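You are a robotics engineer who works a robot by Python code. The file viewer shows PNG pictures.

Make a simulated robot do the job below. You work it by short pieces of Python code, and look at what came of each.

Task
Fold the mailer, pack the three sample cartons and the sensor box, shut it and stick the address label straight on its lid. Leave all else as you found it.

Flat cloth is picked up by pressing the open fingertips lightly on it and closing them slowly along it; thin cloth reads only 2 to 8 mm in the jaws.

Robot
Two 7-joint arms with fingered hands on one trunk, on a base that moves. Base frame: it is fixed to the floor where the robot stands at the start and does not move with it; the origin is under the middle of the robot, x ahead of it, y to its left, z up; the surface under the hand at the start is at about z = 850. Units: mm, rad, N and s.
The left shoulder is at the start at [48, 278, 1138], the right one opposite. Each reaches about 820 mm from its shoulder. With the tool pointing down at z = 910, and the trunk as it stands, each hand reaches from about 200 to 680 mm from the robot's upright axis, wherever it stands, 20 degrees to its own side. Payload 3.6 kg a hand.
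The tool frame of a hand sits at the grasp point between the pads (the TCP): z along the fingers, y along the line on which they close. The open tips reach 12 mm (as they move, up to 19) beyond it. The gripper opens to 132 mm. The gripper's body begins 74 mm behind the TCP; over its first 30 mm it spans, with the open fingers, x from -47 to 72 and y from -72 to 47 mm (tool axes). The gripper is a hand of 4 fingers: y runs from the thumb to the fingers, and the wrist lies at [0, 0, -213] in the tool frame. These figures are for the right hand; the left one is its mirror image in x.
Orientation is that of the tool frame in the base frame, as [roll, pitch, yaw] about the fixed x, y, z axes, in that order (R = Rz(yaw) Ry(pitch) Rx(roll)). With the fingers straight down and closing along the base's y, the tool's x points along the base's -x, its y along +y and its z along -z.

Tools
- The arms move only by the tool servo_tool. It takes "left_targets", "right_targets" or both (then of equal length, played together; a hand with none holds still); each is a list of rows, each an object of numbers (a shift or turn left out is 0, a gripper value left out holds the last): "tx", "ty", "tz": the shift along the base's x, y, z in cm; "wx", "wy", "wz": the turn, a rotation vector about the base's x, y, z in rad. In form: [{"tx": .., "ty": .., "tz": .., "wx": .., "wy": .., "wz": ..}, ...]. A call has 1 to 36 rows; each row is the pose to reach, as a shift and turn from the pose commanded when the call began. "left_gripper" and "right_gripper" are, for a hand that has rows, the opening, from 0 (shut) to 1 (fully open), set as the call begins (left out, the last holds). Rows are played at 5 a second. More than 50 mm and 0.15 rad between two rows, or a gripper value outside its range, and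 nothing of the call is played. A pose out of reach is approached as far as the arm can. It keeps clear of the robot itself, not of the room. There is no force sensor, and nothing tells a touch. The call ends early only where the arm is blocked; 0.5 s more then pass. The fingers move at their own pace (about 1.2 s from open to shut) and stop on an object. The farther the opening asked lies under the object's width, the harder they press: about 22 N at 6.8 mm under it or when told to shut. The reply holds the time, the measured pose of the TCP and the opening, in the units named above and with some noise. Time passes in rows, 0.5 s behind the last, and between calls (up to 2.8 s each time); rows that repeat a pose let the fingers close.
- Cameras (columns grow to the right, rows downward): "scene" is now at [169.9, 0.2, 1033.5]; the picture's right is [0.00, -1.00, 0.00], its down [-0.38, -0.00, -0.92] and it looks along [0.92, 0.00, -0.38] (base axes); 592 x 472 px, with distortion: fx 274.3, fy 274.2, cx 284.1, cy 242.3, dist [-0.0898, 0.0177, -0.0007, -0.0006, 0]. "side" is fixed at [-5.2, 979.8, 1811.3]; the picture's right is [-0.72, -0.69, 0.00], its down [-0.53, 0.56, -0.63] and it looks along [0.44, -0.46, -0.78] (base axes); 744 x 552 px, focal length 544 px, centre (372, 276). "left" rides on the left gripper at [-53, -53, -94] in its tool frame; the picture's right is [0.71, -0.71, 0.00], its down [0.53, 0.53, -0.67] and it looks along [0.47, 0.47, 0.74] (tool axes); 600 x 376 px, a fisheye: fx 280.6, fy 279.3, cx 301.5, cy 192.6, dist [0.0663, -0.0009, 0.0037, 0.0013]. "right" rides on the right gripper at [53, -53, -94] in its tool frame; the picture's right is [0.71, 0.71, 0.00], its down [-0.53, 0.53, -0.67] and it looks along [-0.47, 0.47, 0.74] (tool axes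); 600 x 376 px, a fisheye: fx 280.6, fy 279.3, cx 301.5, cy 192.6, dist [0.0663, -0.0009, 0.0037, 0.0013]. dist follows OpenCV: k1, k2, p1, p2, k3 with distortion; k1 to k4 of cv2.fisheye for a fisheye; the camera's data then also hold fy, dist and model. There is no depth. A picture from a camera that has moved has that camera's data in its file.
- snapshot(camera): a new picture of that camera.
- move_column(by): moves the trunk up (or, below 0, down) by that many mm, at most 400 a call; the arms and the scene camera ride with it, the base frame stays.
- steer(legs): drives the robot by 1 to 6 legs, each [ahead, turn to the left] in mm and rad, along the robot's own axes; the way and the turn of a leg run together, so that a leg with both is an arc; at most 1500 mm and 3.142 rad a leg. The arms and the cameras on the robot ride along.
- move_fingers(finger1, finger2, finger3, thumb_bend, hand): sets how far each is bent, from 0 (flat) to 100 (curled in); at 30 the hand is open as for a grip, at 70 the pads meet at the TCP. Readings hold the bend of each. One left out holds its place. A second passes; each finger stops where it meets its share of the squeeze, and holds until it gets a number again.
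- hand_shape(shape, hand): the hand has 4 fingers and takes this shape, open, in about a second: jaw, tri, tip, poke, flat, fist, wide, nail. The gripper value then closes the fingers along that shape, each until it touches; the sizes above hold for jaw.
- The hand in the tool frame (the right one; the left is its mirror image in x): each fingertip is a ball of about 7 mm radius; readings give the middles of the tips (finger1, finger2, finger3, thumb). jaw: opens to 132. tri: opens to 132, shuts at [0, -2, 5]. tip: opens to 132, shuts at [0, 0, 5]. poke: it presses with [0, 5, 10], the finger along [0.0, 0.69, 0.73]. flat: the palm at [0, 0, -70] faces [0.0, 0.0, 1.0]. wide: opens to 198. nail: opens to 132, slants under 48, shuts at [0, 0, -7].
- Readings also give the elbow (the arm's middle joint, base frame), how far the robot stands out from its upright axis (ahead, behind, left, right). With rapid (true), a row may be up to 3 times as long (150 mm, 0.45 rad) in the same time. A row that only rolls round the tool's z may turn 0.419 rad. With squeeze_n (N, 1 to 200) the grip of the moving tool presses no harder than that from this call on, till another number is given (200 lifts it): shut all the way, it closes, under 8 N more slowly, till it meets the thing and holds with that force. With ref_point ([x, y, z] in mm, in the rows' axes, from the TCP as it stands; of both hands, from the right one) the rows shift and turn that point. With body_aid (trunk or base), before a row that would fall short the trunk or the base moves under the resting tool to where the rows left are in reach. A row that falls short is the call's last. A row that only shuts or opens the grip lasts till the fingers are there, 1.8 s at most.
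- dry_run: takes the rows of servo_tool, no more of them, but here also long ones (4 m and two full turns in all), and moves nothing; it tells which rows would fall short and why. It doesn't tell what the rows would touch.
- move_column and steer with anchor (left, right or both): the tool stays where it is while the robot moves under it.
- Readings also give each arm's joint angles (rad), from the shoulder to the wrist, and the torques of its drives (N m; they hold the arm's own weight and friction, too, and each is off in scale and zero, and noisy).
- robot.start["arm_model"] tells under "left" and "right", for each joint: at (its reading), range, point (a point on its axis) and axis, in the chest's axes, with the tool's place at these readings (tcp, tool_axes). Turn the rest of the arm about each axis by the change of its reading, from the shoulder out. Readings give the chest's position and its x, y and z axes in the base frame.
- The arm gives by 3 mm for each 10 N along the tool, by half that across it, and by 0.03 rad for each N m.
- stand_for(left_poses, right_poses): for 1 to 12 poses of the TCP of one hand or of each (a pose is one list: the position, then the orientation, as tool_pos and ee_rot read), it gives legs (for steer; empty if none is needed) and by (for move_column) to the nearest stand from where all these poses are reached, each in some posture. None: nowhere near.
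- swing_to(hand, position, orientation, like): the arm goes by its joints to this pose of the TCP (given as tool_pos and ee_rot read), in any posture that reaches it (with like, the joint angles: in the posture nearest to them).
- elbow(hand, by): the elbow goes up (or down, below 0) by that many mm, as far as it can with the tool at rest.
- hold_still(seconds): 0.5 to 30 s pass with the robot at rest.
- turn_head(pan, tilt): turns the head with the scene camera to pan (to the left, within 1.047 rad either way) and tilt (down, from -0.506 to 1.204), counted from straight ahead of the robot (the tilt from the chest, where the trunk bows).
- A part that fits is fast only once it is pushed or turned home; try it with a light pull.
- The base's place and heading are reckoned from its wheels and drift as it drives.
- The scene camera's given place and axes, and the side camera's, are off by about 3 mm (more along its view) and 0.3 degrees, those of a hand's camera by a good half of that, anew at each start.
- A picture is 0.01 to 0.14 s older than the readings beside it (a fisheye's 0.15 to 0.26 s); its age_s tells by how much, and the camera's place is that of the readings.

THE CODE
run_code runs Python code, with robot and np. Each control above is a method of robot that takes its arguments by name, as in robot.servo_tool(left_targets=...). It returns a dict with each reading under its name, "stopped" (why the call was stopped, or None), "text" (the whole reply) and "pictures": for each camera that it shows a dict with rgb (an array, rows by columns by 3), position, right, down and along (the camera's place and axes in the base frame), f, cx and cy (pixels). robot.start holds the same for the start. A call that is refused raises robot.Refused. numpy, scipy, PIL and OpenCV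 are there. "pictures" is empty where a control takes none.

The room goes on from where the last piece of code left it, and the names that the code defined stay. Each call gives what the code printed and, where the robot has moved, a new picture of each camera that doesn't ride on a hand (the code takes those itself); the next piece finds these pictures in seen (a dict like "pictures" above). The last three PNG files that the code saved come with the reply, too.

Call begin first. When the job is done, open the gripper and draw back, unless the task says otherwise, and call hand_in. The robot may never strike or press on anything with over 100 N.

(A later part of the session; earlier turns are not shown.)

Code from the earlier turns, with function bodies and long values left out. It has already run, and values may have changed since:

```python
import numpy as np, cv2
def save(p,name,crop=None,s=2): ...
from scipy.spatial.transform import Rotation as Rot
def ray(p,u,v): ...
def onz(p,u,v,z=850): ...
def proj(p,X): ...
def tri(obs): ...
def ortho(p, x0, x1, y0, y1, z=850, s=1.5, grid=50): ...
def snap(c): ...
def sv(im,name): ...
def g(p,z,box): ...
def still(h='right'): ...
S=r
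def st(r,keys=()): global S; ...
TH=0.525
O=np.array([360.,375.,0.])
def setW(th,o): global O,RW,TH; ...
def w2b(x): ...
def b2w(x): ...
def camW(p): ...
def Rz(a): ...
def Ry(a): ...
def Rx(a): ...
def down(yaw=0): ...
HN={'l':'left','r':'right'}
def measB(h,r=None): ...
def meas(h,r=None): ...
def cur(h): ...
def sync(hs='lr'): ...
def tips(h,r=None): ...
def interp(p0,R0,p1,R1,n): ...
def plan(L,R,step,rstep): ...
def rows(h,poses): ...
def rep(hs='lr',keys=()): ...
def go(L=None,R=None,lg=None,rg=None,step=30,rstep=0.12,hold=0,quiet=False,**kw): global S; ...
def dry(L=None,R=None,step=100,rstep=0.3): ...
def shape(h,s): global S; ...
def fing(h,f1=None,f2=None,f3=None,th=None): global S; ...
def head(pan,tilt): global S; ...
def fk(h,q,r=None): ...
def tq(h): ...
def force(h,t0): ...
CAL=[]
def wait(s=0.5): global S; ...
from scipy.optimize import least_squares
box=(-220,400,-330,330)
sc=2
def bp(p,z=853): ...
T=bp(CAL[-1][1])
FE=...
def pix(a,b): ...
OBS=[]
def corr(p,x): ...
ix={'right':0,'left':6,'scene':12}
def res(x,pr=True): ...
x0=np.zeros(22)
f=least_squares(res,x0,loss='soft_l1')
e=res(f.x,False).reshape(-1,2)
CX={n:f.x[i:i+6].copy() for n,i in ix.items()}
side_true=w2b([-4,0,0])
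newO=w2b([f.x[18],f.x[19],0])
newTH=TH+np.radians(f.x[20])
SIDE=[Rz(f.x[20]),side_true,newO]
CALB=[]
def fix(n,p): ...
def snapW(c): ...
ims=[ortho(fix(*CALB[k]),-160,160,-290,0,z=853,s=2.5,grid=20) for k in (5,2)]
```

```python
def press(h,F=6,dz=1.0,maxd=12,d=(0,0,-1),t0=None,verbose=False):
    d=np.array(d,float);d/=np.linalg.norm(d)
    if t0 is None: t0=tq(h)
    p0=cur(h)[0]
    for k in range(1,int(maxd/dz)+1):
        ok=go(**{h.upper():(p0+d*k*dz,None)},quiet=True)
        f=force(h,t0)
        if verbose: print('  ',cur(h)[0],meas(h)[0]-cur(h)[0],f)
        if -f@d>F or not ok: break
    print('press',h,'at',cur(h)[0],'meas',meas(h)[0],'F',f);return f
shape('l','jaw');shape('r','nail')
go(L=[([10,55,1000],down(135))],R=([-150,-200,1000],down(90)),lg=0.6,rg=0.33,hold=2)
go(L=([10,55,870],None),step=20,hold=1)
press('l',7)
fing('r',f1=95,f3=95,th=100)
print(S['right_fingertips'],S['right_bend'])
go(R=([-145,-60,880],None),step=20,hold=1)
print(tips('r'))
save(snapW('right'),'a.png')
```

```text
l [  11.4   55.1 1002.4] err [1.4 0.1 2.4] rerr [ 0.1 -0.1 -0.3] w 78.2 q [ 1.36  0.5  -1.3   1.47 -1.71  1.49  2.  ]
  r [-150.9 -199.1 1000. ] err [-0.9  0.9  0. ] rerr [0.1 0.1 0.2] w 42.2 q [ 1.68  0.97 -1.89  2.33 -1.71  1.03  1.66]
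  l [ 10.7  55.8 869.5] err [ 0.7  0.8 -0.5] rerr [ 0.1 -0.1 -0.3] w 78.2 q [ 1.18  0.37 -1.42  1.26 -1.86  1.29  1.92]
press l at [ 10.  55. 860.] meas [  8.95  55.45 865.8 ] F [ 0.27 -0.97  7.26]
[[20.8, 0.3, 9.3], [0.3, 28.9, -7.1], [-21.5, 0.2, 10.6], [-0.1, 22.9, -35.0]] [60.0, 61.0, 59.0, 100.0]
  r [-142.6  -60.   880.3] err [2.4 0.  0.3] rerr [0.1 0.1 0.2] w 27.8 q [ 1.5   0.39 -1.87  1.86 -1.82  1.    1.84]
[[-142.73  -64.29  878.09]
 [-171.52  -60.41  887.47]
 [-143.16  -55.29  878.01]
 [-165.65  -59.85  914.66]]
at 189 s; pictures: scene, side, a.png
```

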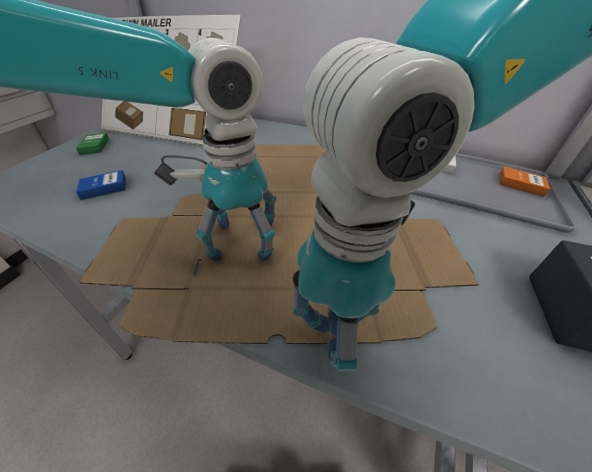

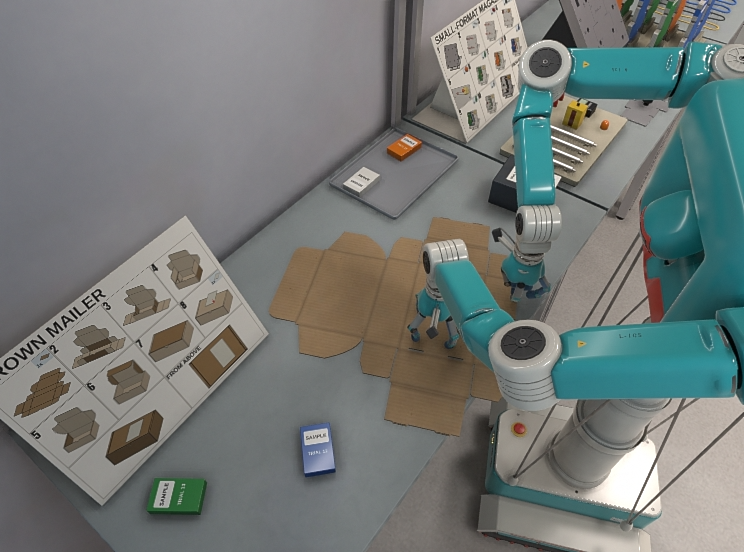

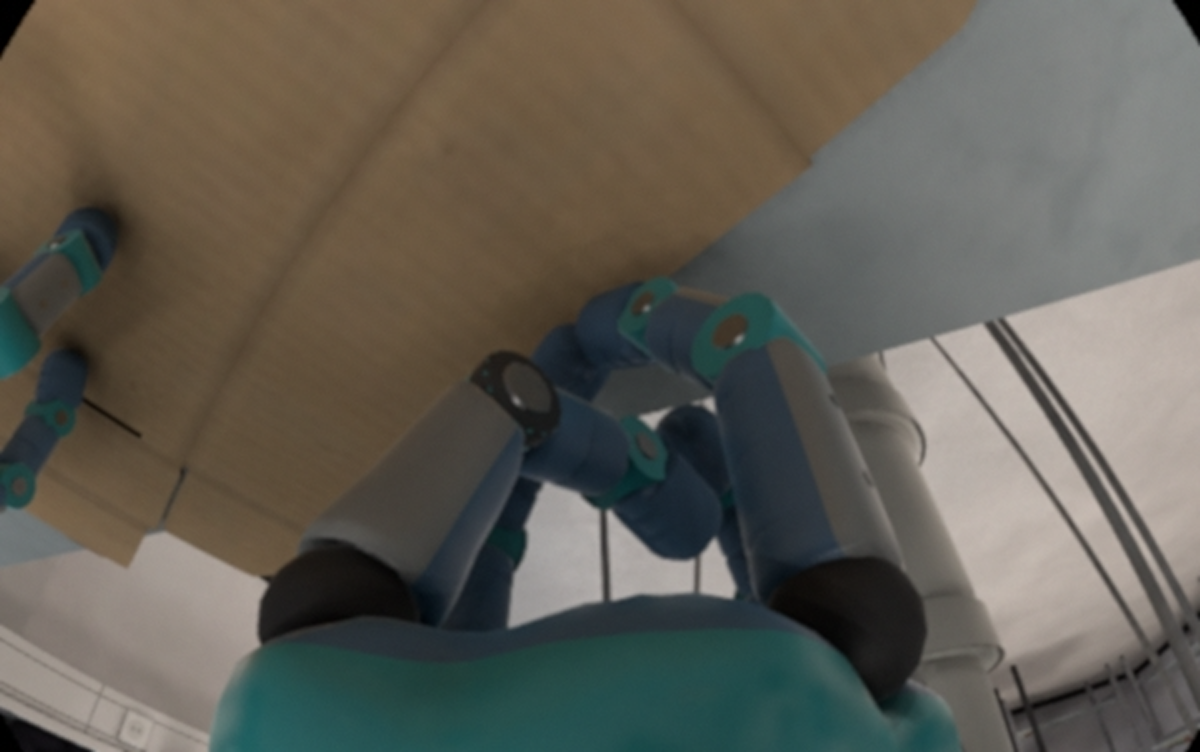

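```python
go(R=([-160,-130,950],None),quiet=True)
shape('r','poke')
go(R=[(None,down(180)),(None,down(270))],quiet=True)
def lean(dirdeg,ang,yaw):
    # tool pointing down with given yaw, then tipped so that tool z points toward horizontal direction dirdeg by ang
    ax=Rz(dirdeg)@np.array([0,-1.,0])
    return Rot.from_rotvec(ax*np.radians(ang)).as_matrix()@down(yaw)
PK=np.array([0,4.0,4.5])
def at(pt,Rm,off=PK): return (np.array(pt,float)-Rm@off,Rm)
Rn=lean(0,27,270);print(Rn[:,2],Rn@[0,.69,.73])
go(R=at([-168,-75,880],Rn),hold=1)
go(R=at([-168,-75,863],Rn),step=10,hold=1)
print(S['right_fingertips'])
press('r',2.0,dz=1,maxd=10,verbose=True)
print(tips('r')[3])
save(snapW('right'),'a.png')
```

```text
[ 0.45  0.   -0.89] [ 0.95 -0.   -0.34]
  r [-170.2  -73.8  882.3] err [3.4 1.2 0.1] rerr [ 0.1 -0.1  0.1] w 0.0 q [ 1.64  0.14 -2.14  2.14 -2.41  1.26 -0.48]
  r [-171.8  -74.3  864.2] err [ 1.8  0.7 -1. ] rerr [-0.   0.   0.2] w 0.0 q [ 1.6   0.12 -2.17  2.1  -2.44  1.26 -0.48]
[[19.8, 0.6, -27.1], [1.5, 19.3, -26.6], [-20.1, -0.7, -26.9], [-0.7, 0.3, 4.7]]
   [-173.61  -75.    864.19] [ 2.25  0.67 -0.49] [-0.13 -1.68  2.59]
press r at [-173.61  -75.    864.19] meas [-171.36  -74.33  863.7 ] F [-0.13 -1.68  2.59]
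[-168.94  -75.02  859.66]
at 201 s; pictures: scene, side, a.png
```

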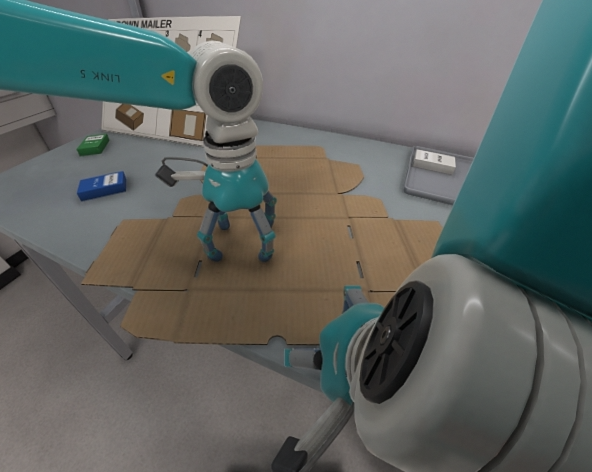

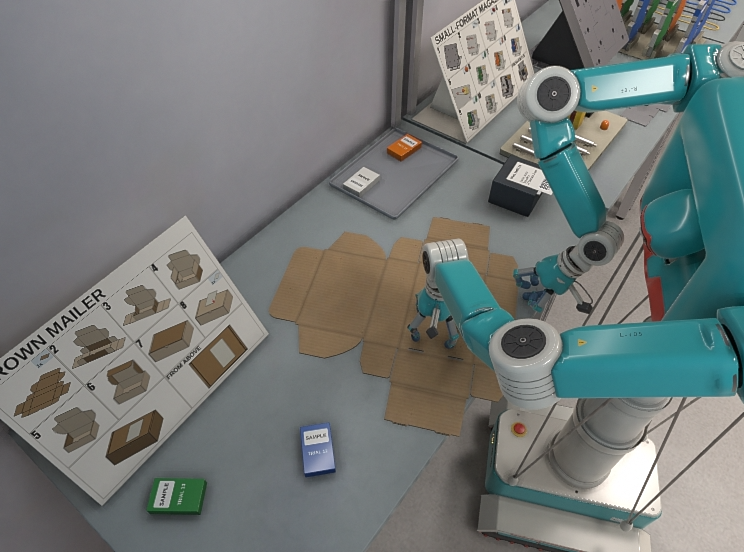

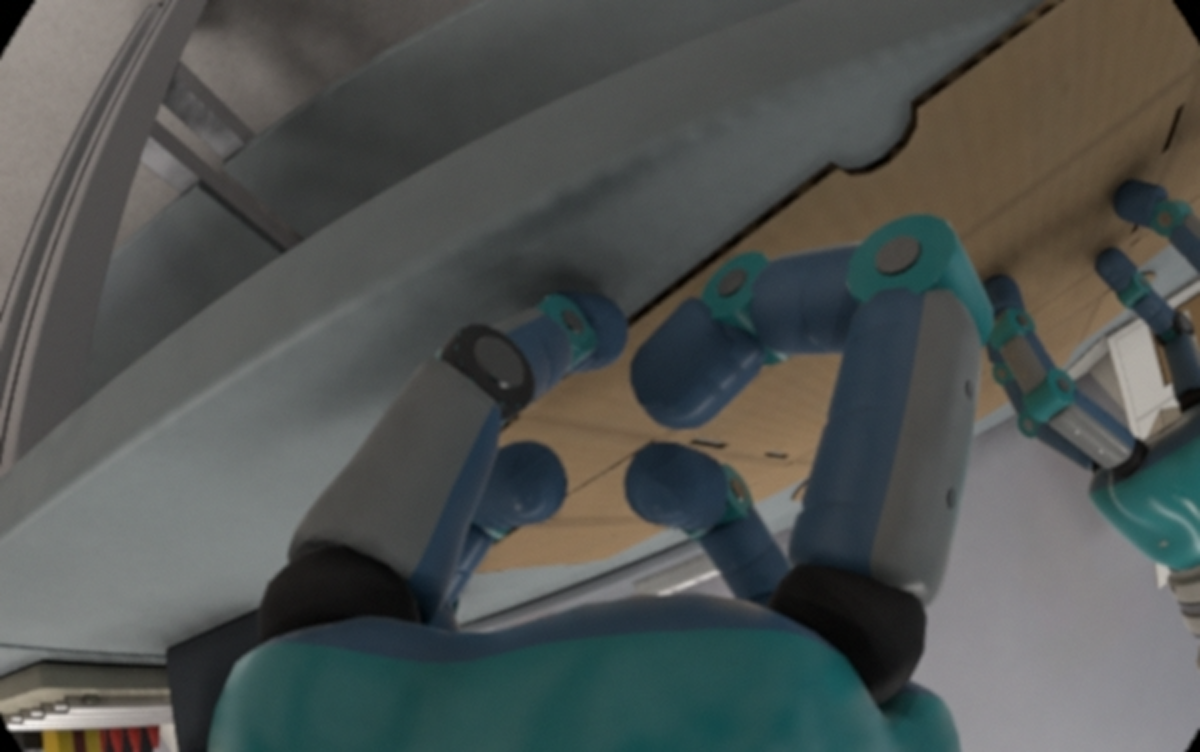

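```python
t0=tq('r')
for i in range(4):
    go(R=(cur('r')[0]+[0,0,-1],None),quiet=True);print(cur('r')[0],tips('r')[3],force('r',t0),S['right_fingertips'][3])
for i in range(10):
    go(R=(cur('r')[0]+[2,0,0],None),quiet=True);F=force('r',t0);print(cur('r')[0],tips('r')[3],F,S['right_fingertips'][3])
    if F[0]<-6: break
save(snapW('right'),'a.png',(150,50,500,300),3)
```

```text
[-173.61  -75.    863.19] [-169.88  -75.98  859.25] [ 0.01  0.27 -0.31] [-0.7, 0.3, 4.7]
[-173.61  -75.    862.19] [-169.43  -76.01  858.75] [0.51 0.54 0.45] [-0.7, 0.3, 4.7]
[-173.61  -75.    861.19] [-169.55  -74.08  856.85] [ 0.02  0.87 -0.92] [-0.7, 0.3, 4.7]
[-173.61  -75.    860.19] [-167.9   -75.16  856.15] [-0.22 -0.04  1.68] [0.1, 1.3, 5.0]
[-171.61  -75.    860.19] [-165.6   -73.28  857.32] [-0.54  0.6   0.8 ] [0.0, 2.5, 4.3]
[-169.61  -75.    860.19] [-167.55  -75.14  856.78] [-0.72  1.52  0.81] [0.3, -0.4, 4.2]
[-167.61  -75.    860.19] [-161.35  -73.75  855.12] [-1.3   1.14  1.45] [0.5, 1.1, 5.6]
[-165.61  -75.    860.19] [-160.89  -72.97  856.32] [-2.42  0.48  4.84] [0.5, 1.1, 5.6]
[-163.61  -75.    860.19] [-158.87  -74.08  855.22] [-1.18  0.36  3.69] [0.5, 1.1, 5.6]
[-161.61  -75.    860.19] [-157.62  -73.4   857.63] [-1.3   0.85  2.28] [1.1, 1.5, 4.9]
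[-159.61  -75.    860.19] [-157.42  -75.68  857.48] [-2.85  1.82  1.92] [-0.2, -0.8, 5.0]
[-157.61  -75.    860.19] [-157.3   -75.46  856.89] [-4.94  1.17  2.94] [0.1, -1.6, 5.7]
[-155.61  -75.    860.19] [-156.05  -74.35  855.89] [-6.39  0.46  5.08] [0.1, -1.6, 5.7]
at 209 s; pictures: scene, side, a.png
```

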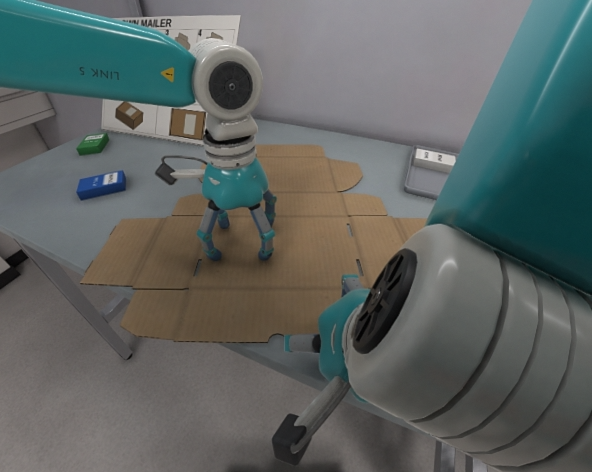

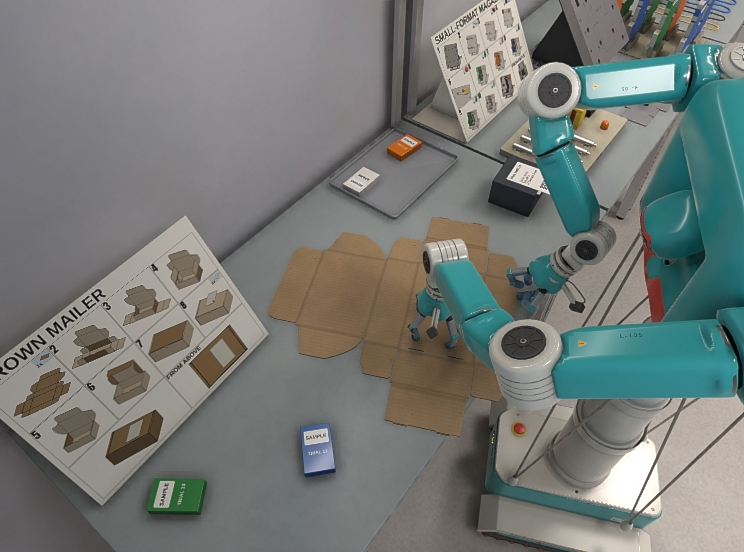

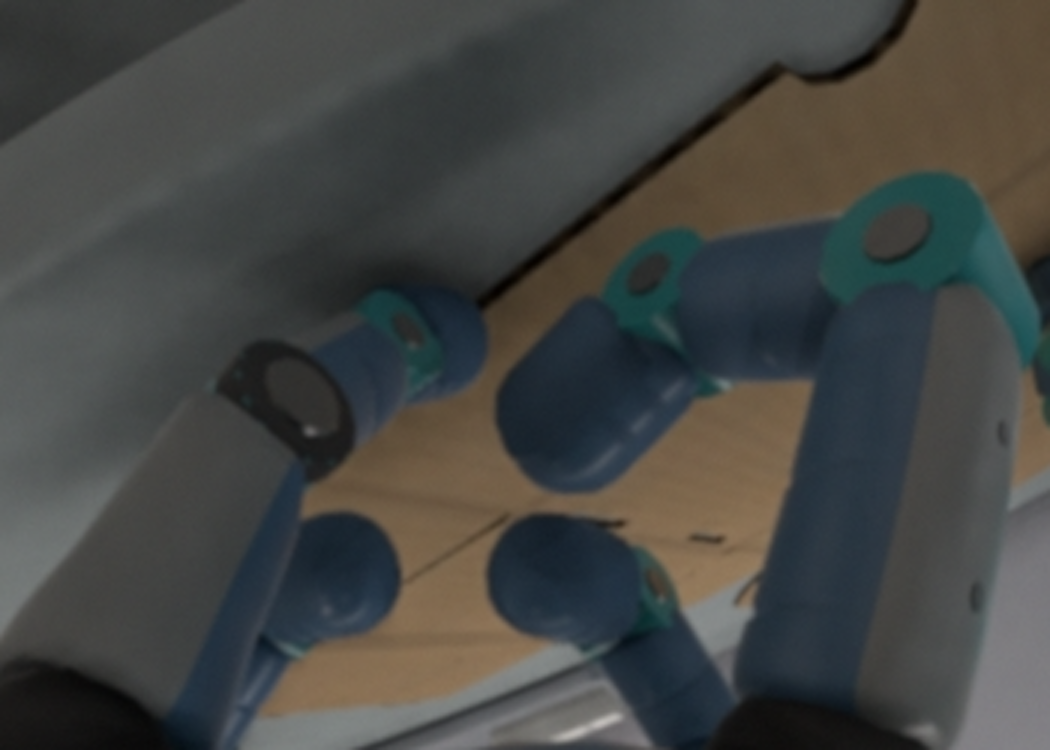

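```python
for i in range(7):
    go(R=(cur('r')[0]+[0.3,0,2],None),quiet=True);F=force('r',t0);print(cur('r')[0],tips('r')[3],F,S['right_fingertips'][3])
save(snapW('right'),'a.png',(150,50,500,300),2)
```

```text
[-155.31  -75.    862.19] [-155.43  -75.66  857.49] [-4.86 -0.35  2.05] [0.1, -1.6, 5.7]
[-155.01  -75.    864.19] [-154.73  -74.54  855.76] [-3.05  0.04 -0.24] [0.3, -1.4, 6.4]
[-154.71  -75.    866.19] [-153.33  -74.52  859.32] [-3.33  0.35 -1.96] [0.2, -0.9, 6.8]
[-154.41  -75.    868.19] [-148.56  -73.5   865.94] [-0.31  0.74 -2.4 ] [0.2, 2.6, 3.4]
[-154.11  -75.    870.19] [-149.72  -73.72  865.77] [-0.11  0.71 -1.55] [-0.2, -0.3, 5.5]
[-153.81  -75.    872.19] [-150.86  -75.01  867.86] [-0.25  1.1  -1.16] [-0.2, -0.3, 5.5]
[-153.51  -75.    874.19] [-149.16  -73.93  869.26] [ 0.02  1.24 -1.86] [-0.2, -0.3, 5.5]
at 213 s; pictures: scene, side, a.png
```

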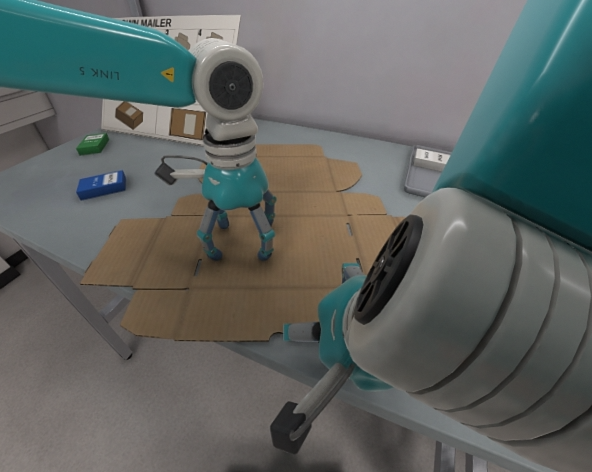

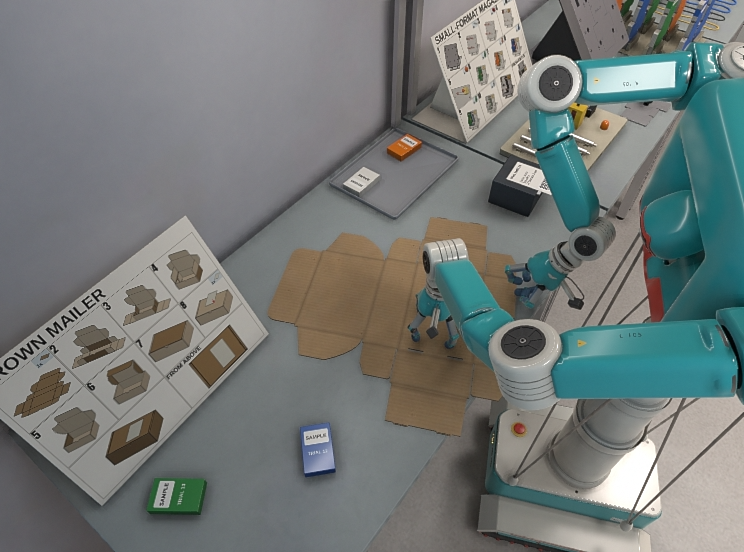

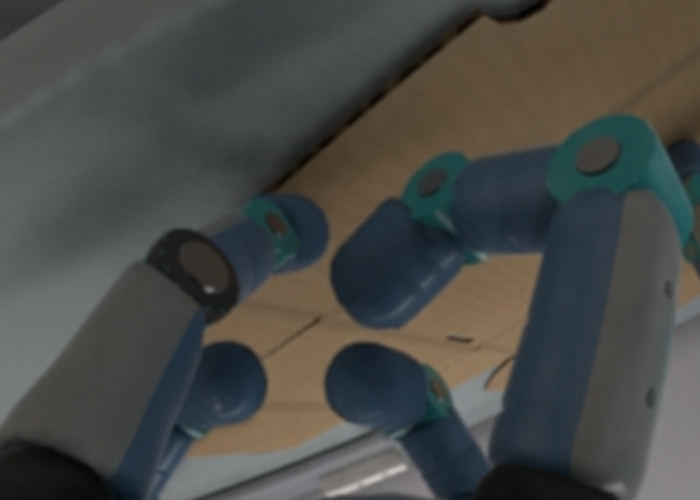

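```python
TPL=bp(fix(*CALB[-2]))
FE2=[(41,114),(-41,114),(41,-114),(-41,-114),(77,122),(77,-122),(-77,122),(-77,-122),(152,113),(152,-113),(-146,0),(77,194),(-77,194),(77,-194),(-77,-194),(70,275),(70,-275),(-71,-275),(271,177),(271,-176),(299,109),(299,-109),(139,188),(139,-186),(-139,-186),(-139,186)]
def blankpose(p,idx=None,m=36,thr=0.6):
    I=bp(p);A=[];B=[]
    for i,(a,b) in enumerate(FE2):
        if idx is not None and i not in idx: continue
        u,v=pix(a,b);t=TPL[v-40:v+40,u-40:u+40];w=I[max(v-40-m,0):v+40+m,max(u-40-m,0):u+40+m]
        if w.shape!=(80+2*m,80+2*m): continue
        _,mx,_,l=cv2.minMaxLoc(cv2.matchTemplate(w,t,cv2.TM_CCOEFF_NORMED))
        if mx>thr and 0<l[0]<2*m and 0<l[1]<2*m: A.append((a,b));B.append((a-(l[1]-m)/sc,b-(l[0]-m)/sc))
    A=np.array(A,float);B=np.array(B)
    fn=lambda x:(A@Rz(x[2])[:2,:2].T+x[:2]-B).ravel()
    s=least_squares(fn,[0,0,0],loss='cauchy');print('blank pose',s.x,'n',len(A),'med res',np.median(np.abs(s.fun)));return s.x
def rebase(x): setW(TH+np.radians(x[2]),w2b([x[0],x[1],0]))
go(R=[(cur('r')[0]+[0,0,50],None),([-100,-200,1000],down(180))],quiet=True)
rebase(blankpose(snapW('scene')))
shape('r','nail')
go(L=(cur('l')[0]+[0,0,-4],None))
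# finger2 on the outer (right) side: tool +y -> -b
go(R=([0,-268,900],down(180)),rg=0.3,hold=2)
print(S['right_fingertips'])
go(R=([0,-268,858],down(180)),step=15,hold=1)
print(tips('r'))
save(snapW('right'),'a.png')
```

```text
blank pose [2.48 0.45 0.82] n 21 med res 0.240918307669574
  l [  9.7  55.8 864.3] err [1.4 1.3 8.3] rerr [-0.2  0.1  0.1] w 78.4 q [ 1.17  0.35 -1.42  1.23 -1.86  1.28  1.92]
  r [   1.2 -266.9  899.5] err [ 1.2  1.1 -0.5] rerr [-0.1  0.2 -0. ] w 44.6 q [ 1.41  0.87 -1.87  1.59 -1.55  0.94 -0.6 ]
[[93.8, 0.1, -6.3], [0.3, 25.6, -7.4], [-93.8, -0.8, -5.6], [0.0, -30.2, -4.7]]
  r [   1.8 -267.5  856.8] err [ 1.8  0.5 -1.2] rerr [-0.1  0.3 -0.1] w 39.2 q [ 1.37  0.82 -1.92  1.52 -1.55  0.87 -0.61]
[[  97.39 -267.62  863.92]
 [   1.12 -294.4   862.67]
 [ -90.12 -267.38  863.56]
 [   1.75 -241.69  864.03]]
at 222 s; pictures: scene, side, a.png
```

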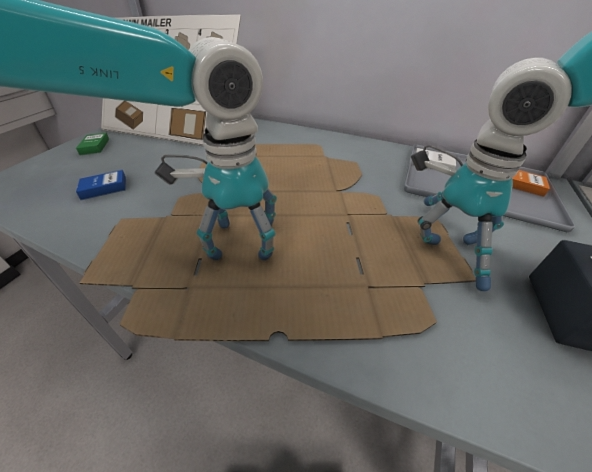

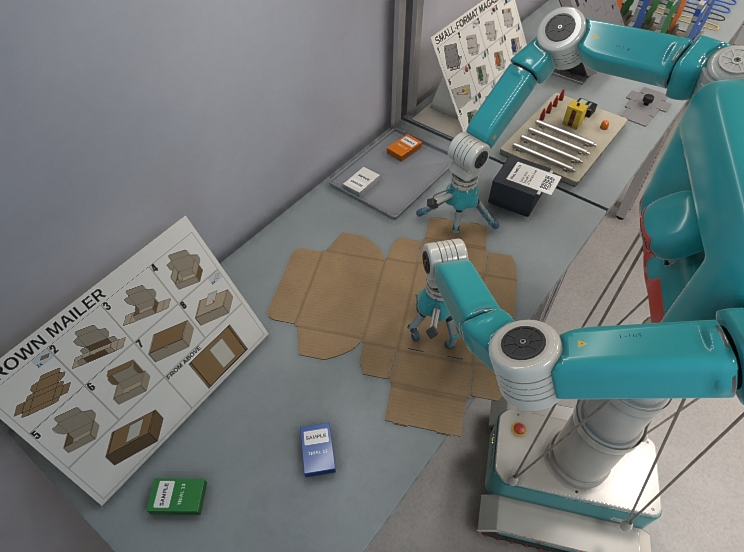

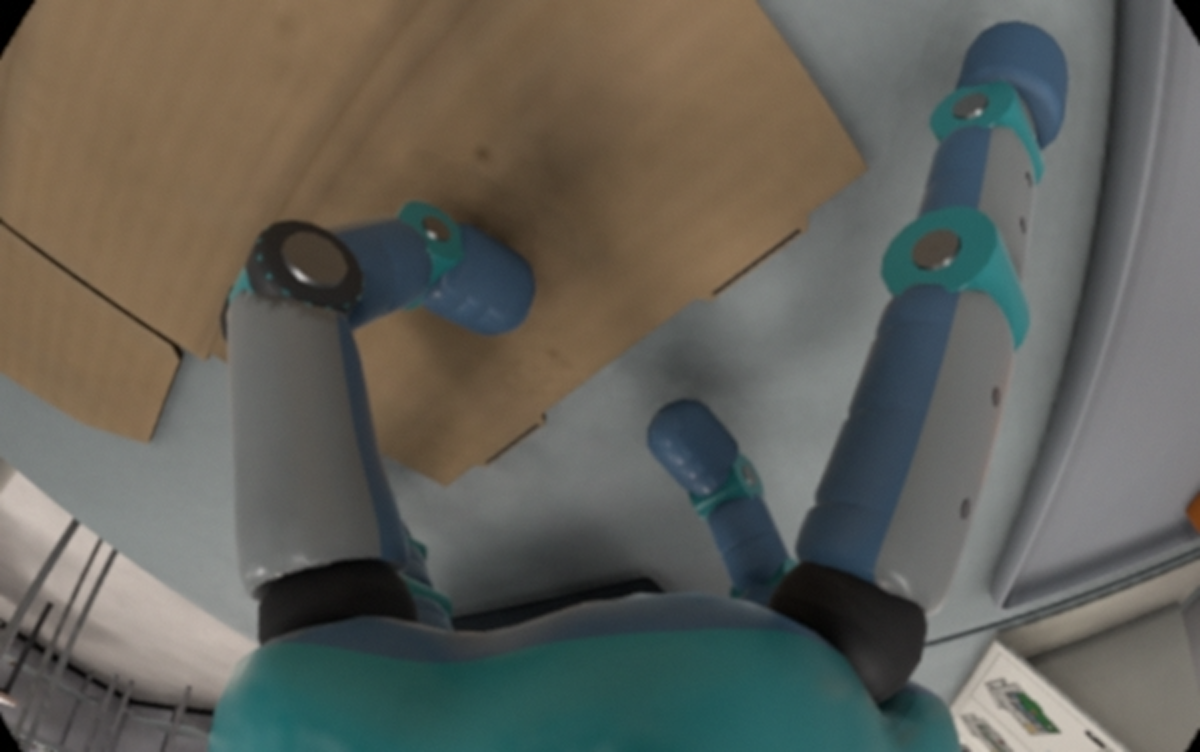

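```python
NF=np.array([0,26.5,-7.])
Rn=lean(90,5,180)
go(R=at([0,-292,862],Rn,NF),hold=1)
t0=tq('r')
def pr(h,i,t0): print(cur(h)[0],tips(h)[i],force(h,t0),S[HN[h]+'_fingertips'][i])
for i in range(6):
    go(R=(cur('r')[0]+[0,0,-1],None),quiet=True);pr('r',1,t0)
    if force('r',t0)[2]>3.5: break
for i in range(10):
    go(R=(cur('r')[0]+[0,2,0],None),quiet=True);pr('r',1,t0)
    if force('r',t0)[1]<-8: break
save(snapW('right'),'a.png',(150,50,500,300),2)
```

```text
r [   1.2 -264.6  858.1] err [1.2 0.4 0.8] rerr [-0.2  0.2 -0.1] w 39.2 q [ 1.34  0.86 -1.87  1.52 -1.5   0.82 -0.69]
[   0.   -264.99  856.34] [   0.34 -293.61  858.61] [-1.48 -0.5   1.68] [-0.6, 26.9, -5.8]
[   0.   -264.99  855.34] [   0.28 -293.7   858.21] [-2.05 -1.13  3.06] [-0.6, 26.9, -5.8]
[   0.   -264.99  854.34] [   0.13 -293.37  857.41] [-0.87 -0.11  1.65] [-0.6, 26.9, -5.8]
[   0.   -264.99  853.34] [   1.11 -293.5   857.91] [-0.71 -0.8   1.9 ] [-0.6, 26.9, -5.8]
[   0.   -264.99  852.34] [   0.31 -291.95  856.21] [-1.05 -0.45  2.13] [-0.6, 26.9, -5.8]
[   0.   -264.99  851.34] [   1.49 -292.61  856.61] [-1.44 -1.58  4.4 ] [0.5, 27.5, -6.7]
[   0.   -262.99  851.34] [   2.06 -290.46  856.46] [-1.2  -1.31  3.59] [0.0, 25.7, -7.1]
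[   0.   -260.99  851.34] [   1.72 -286.82  856.61] [-0.43 -2.3   3.6 ] [0.0, 25.7, -7.1]
[   0.   -258.99  851.34] [   1.76 -287.26  856.14] [-1.39 -1.5   3.88] [0.2, 27.8, -6.8]
[   0.   -256.99  851.34] [   0.32 -284.48  856.18] [-0.99 -1.28  1.49] [0.2, 27.8, -6.8]
[   0.   -254.99  851.34] [   1.88 -283.1   856.68] [-0.95 -1.61  2.98] [0.2, 27.8, -6.8]
[  -0.   -252.99  851.34] [   1.17 -280.66  856.58] [-0.27 -2.98  1.99] [0.2, 27.8, -6.8]
[  -0.   -250.99  851.34] [   1.68 -280.94  857.  ] [-0.93 -4.31  5.4 ] [0.5, 28.3, -6.8]
[  -0.   -248.99  851.34] [   1.53 -280.53  857.1 ] [-0.76 -6.31  5.59] [0.5, 28.3, -6.8]
[  -0.   -246.99  851.34] [  -0.01 -278.95  857.21] [-2.87 -8.95  7.57] [-0.2, 28.7, -6.3]
at 231 s; pictures: scene, side, a.png
```

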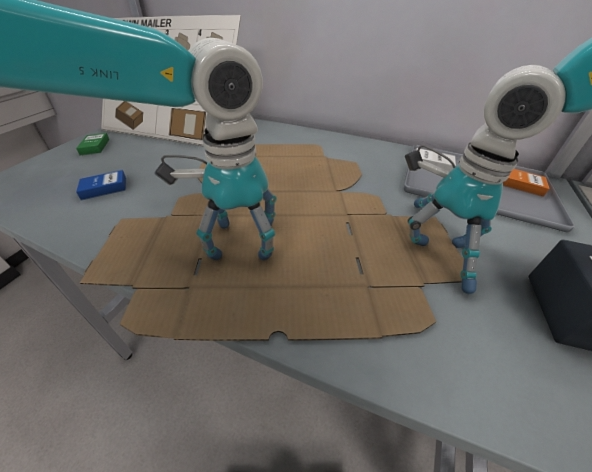

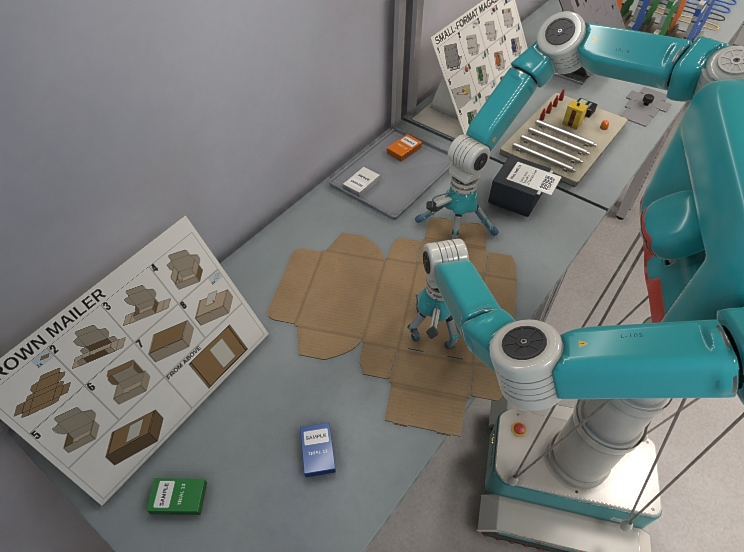

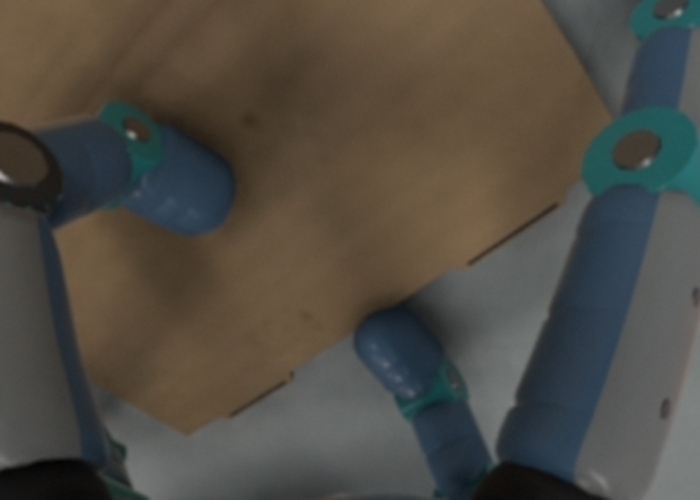

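```python
for i in range(9):
    go(R=(cur('r')[0]+[0,0,2],None),quiet=True);pr('r',1,t0)
save(snapW('right'),'a.png',(150,50,500,300),2)
```

```text
[  -0.   -246.99  853.34] [  -0.18 -279.08  857.46] [-1.68 -8.13  5.65] [-0.2, 28.7, -6.3]
[  -0.   -246.99  855.34] [   0.08 -279.1   857.67] [-1.38 -8.16  1.8 ] [-0.1, 27.6, -5.5]
[  -0.   -246.99  857.34] [   1.15 -279.74  858.52] [ 0.79 -9.82  0.73] [-0.1, 27.6, -5.5]
[  -0.   -246.99  859.34] [   1.26 -279.86  861.55] [ 0.03 -9.45  0.31] [0.6, 27.1, -6.0]
[  -0.   -246.99  861.34] [   1.54 -280.12  863.8 ] [  0.91 -11.44   0.7 ] [0.0, 27.2, -7.1]
[  -0.   -246.99  863.34] [   1.44 -280.28  866.1 ] [  0.37 -11.56   0.17] [0.0, 27.2, -7.1]
[   0.   -246.99  865.34] [   0.46 -279.21  869.4 ] [ -0.52 -11.03   2.55] [0.0, 27.2, -7.1]
[   0.   -246.99  867.34] [   0.53 -278.9   870.4 ] [ -0.16 -10.93   1.77] [0.0, 27.2, -7.1]
[   0.   -246.99  869.34] [   0.82 -279.19  871.8 ] [  0.09 -11.57   1.19] [0.0, 27.2, -7.1]
at 237 s; pictures: scene, side, a.png
```

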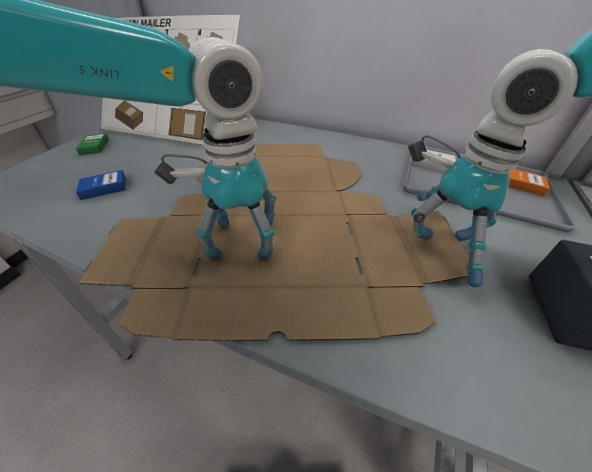

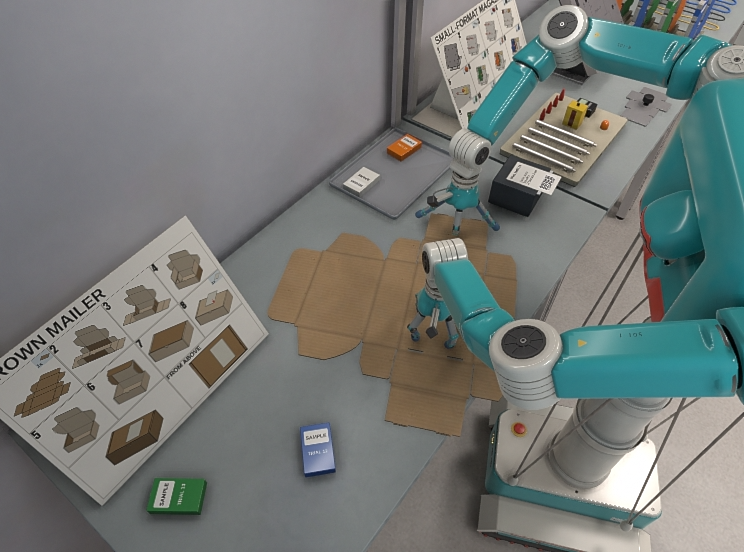

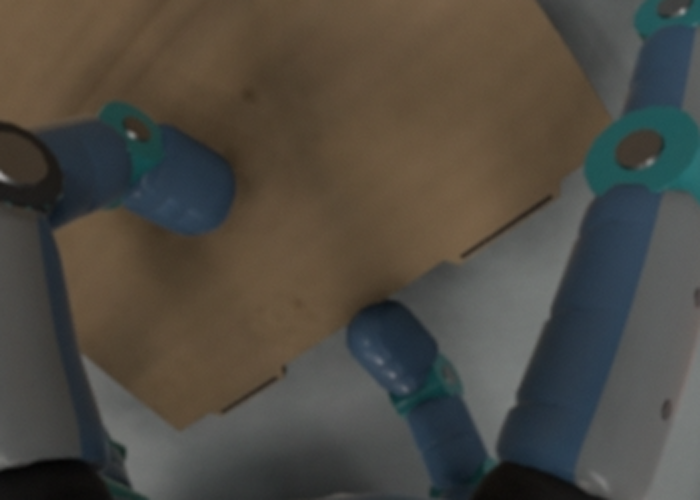

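```python
def arcR(phi,r): return np.array([0,-120-r*np.cos(np.radians(phi)),851.5+r*np.sin(np.radians(phi))])
for phi,r,ln in [(12,156,10),(18,156,18),(25,156,25),(35,155,30)]:
    go(R=at(arcR(phi,r),lean(90,ln,180),NF),step=5,rstep=0.05,quiet=True);pr('r',1,t0)
save(snapW('right'),'a.png',(150,50,500,300),2)
save(snapW('scene'),'b.png',(300,80,592,330),3)
```

```text
[   0.   -245.28  881.64] [   0.98 -274.52  886.47] [-0.9  -9.74  2.97] [-0.3, 24.0, -9.2]
[  -0.   -241.    901.24] [   0.87 -267.03  902.  ] [-1.48 -5.88  2.55] [-0.3, 22.5, -7.7]
[   0.   -234.41  922.28] [   0.27 -261.24  917.09] [-0.91 -1.35  0.89] [0.5, 25.5, -7.0]
[  -0.   -220.52  947.59] [   2.89 -247.22  940.84] [-0.17 -0.11  1.5 ] [0.5, 25.5, -7.0]
at 242 s; pictures: scene, side, a.png, b.png
```

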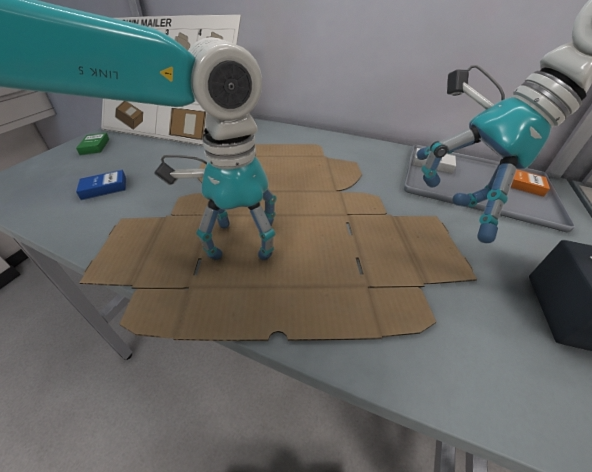

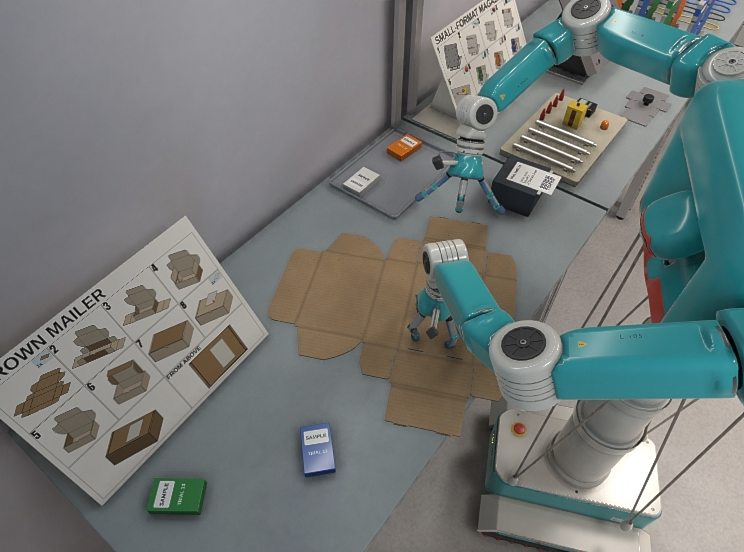

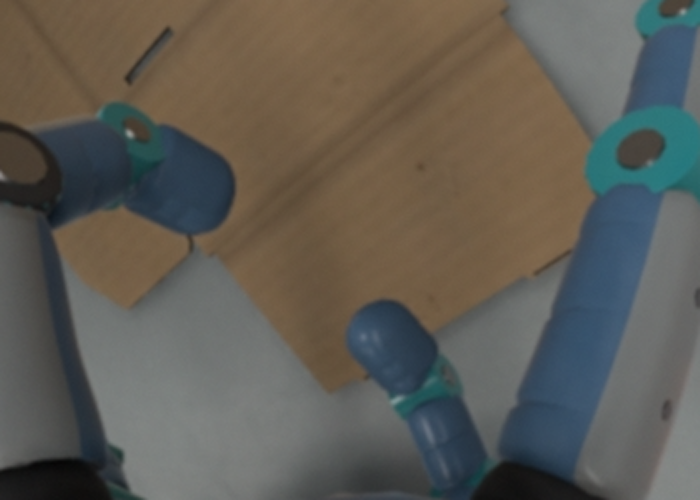

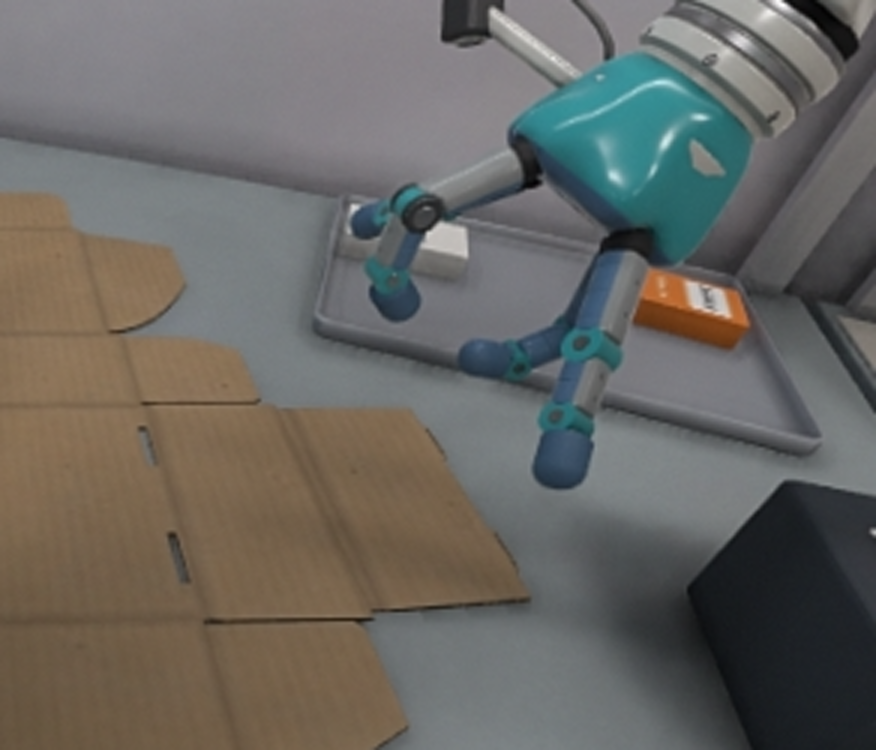

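```python
go(R=([-120,-200,1000],down(90)),L=(cur('l')[0]+[0,0,30],None),quiet=True)
go(L=([85,-20,890],down(135)),quiet=True)
go(L=([85,-20,868],None),step=10,hold=1,quiet=True)
press('l',13,dz=2,maxd=18)
rebase(blankpose(snapW('scene')))
Rn=lean(0,7,90)
go(R=at([-168,-35,900],Rn,NF),quiet=True)
go(R=at([-168,-35,862],Rn,NF),step=15,hold=1)
t0=tq('r')
go(R=at([-168,-35,854.5],Rn,NF),step=3,quiet=True);pr('r',1,t0);print(tips('r'))
for i in range(10):
    go(R=(cur('r')[0]+[2,0,0],None),quiet=True);pr('r',1,t0)
    if force('r',t0)[0]<-7.5: break
for i in range(5):
    go(R=(cur('r')[0]+[0,0,3],None),quiet=True);pr('r',1,t0)
save(snapW('right'),'a.png',(150,50,500,300),2)
```

```text
press l at [ 85. -20. 850.] meas [ 78.73 -13.45 883.8 ] F [ 0.09 -0.27  0.05]
blank pose [-0.03  0.45 -0.02] n 25 med res 0.13405844382303655
  r [-141.8  -32.9  858.1] err [-1.   2.1 -0.2] rerr [-0.2 -0.1  0.1] w 39.1 q [ 1.47  0.27 -1.9   1.8  -2.    1.04  1.98]
[-140.84  -35.    850.78] [-165.58  -31.89  857.33] [-1.19 -0.29  4.95] [-0.4, 25.6, -8.5]
[[-139.79 -127.85  859.27]
 [-165.58  -31.89  857.33]
 [-140.74   60.85  859.86]
 [-114.41  -32.11  862.38]]
[-138.84  -35.    850.78] [-164.42  -32.76  857.34] [-1.95  0.12  4.97] [-0.4, 25.6, -8.5]
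[-136.84  -35.    850.78] [-164.54  -32.79  857.  ] [-3.46  0.72  6.38] [0.4, 26.5, -6.7]
[-134.84  -35.    850.78] [-161.3   -34.27  856.6 ] [-3.32  0.28  8.61] [0.4, 26.5, -6.7]
[-132.84  -35.    850.78] [-160.34  -33.93  856.28] [-2.67  1.07  4.67] [0.2, 27.1, -6.1]
[-130.84  -35.    850.78] [-157.99  -33.31  857.39] [-2.96 -0.79  7.85] [0.4, 26.9, -7.2]
[-128.84  -35.    850.78] [-155.27  -32.53  857.49] [-2.3  -0.4   4.82] [0.4, 26.9, -7.2]
[-126.84  -35.    850.78] [-154.85  -33.38  857.39] [-3.17 -0.02  6.52] [0.4, 26.9, -7.2]
[-124.84  -35.    850.78] [-150.55  -34.35  856.39] [-3.42 -0.32  5.73] [0.4, 26.9, -7.2]
[-122.84  -35.    850.78] [-149.74  -33.44  855.99] [-2.66  0.16  4.92] [0.4, 26.9, -7.2]
[-120.84  -35.    850.78] [-147.66  -32.93  856.54] [-2.84 -1.44  6.32] [0.5, 26.5, -7.1]
[-120.84  -35.    853.78] [-146.11  -33.42  856.7 ] [-1.09  0.11  1.34] [0.0, 27.1, -5.1]
[-120.84  -35.    856.78] [-145.29  -32.73  858.72] [-0.04  0.47 -1.12] [-0.6, 26.2, -6.5]
[-120.84  -35.    859.78] [-146.98  -32.64  862.08] [-0.1   0.6  -0.39] [-0.1, 27.3, -6.7]
[-120.84  -35.    862.78] [-147.45  -34.35  865.58] [0.35 0.65 0.43] [-0.1, 27.3, -6.7]
[-120.84  -35.    865.78] [-147.39  -34.63  867.58] [-0.08  1.31 -1.04] [-0.1, 27.3, -6.7]
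at 264 s; pictures: scene, side, a.png
```

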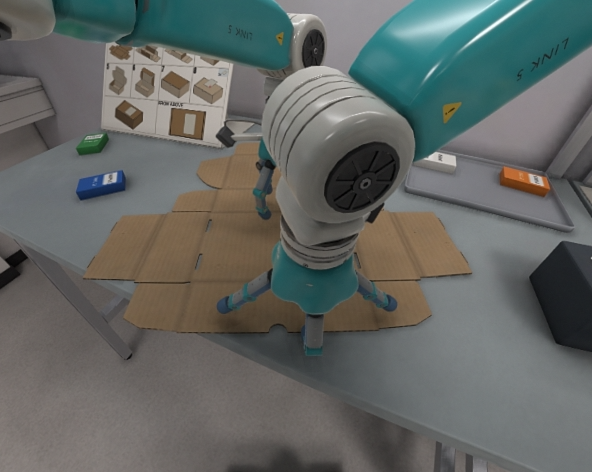

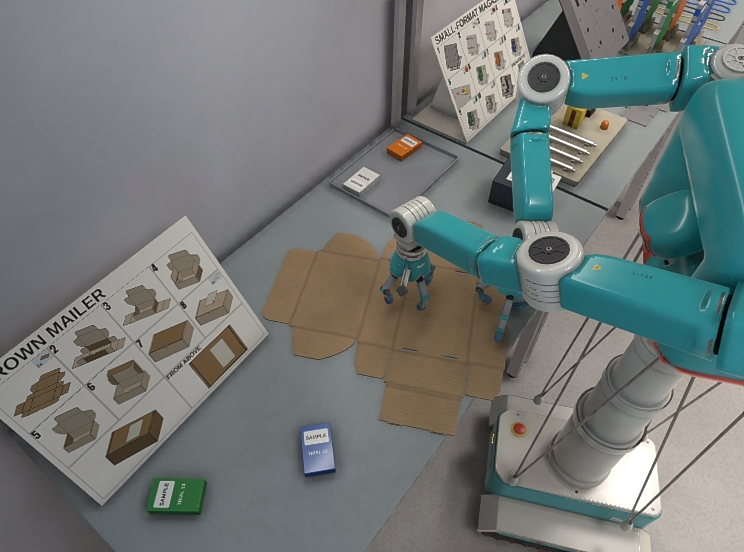

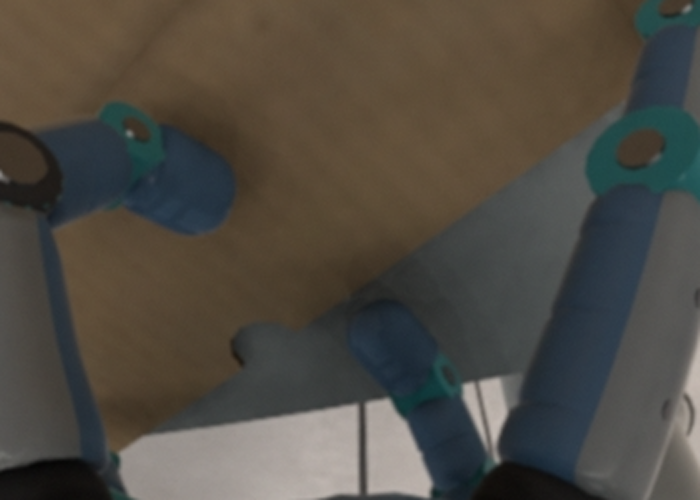

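```python
sync('l')
go(R=([-150,-200,1060],down(90)),L=([30,60,1020],down(135)),quiet=True)
S=robot.move_column(by=-80);sync();print(S['chest position'],S['stopped'])
rep()
head(0,0.65)
rebase(blankpose(snapW('scene')))
go(L=([60,10,890],down(135)))
go(L=([60,10,868],None),step=10,hold=1)
press('l',13,dz=2,maxd=16)
```

```text
[-29.2, 139.4, 1187.9] None
  l [ 29.9  59.7 941.2] err [0. 0. 0.] rerr [0. 0. 0.] w 78.5 q [ 1.42  0.51 -1.28  1.41 -1.66  1.51  1.96]
  r [-149.1 -198.5  980.6] err [0. 0. 0.] rerr [0. 0. 0.] w 39.4 q [ 1.38  1.06 -1.28  2.36 -1.58  1.47  1.56]
blank pose [11.36  0.78  0.32] n 23 med res 0.3821294019176804
  l [ 60.2  10.1 889.5] err [ 0.2  0.1 -0.5] rerr [0.1 0.3 0. ] w 78.5 q [ 1.42  0.24 -1.32  0.96 -1.69  1.43  1.78]
  l [ 61.   10.6 867.7] err [ 1.   0.6 -0.3] rerr [0.  0.2 0. ] w 78.5 q [ 1.39  0.21 -1.34  0.91 -1.7   1.4   1.76]
press l at [ 60.  10. 860.] meas [ 61.39  10.45 865.5 ] F [ 1.64  2.05 13.  ]
at 273 s; pictures: scene, side
```

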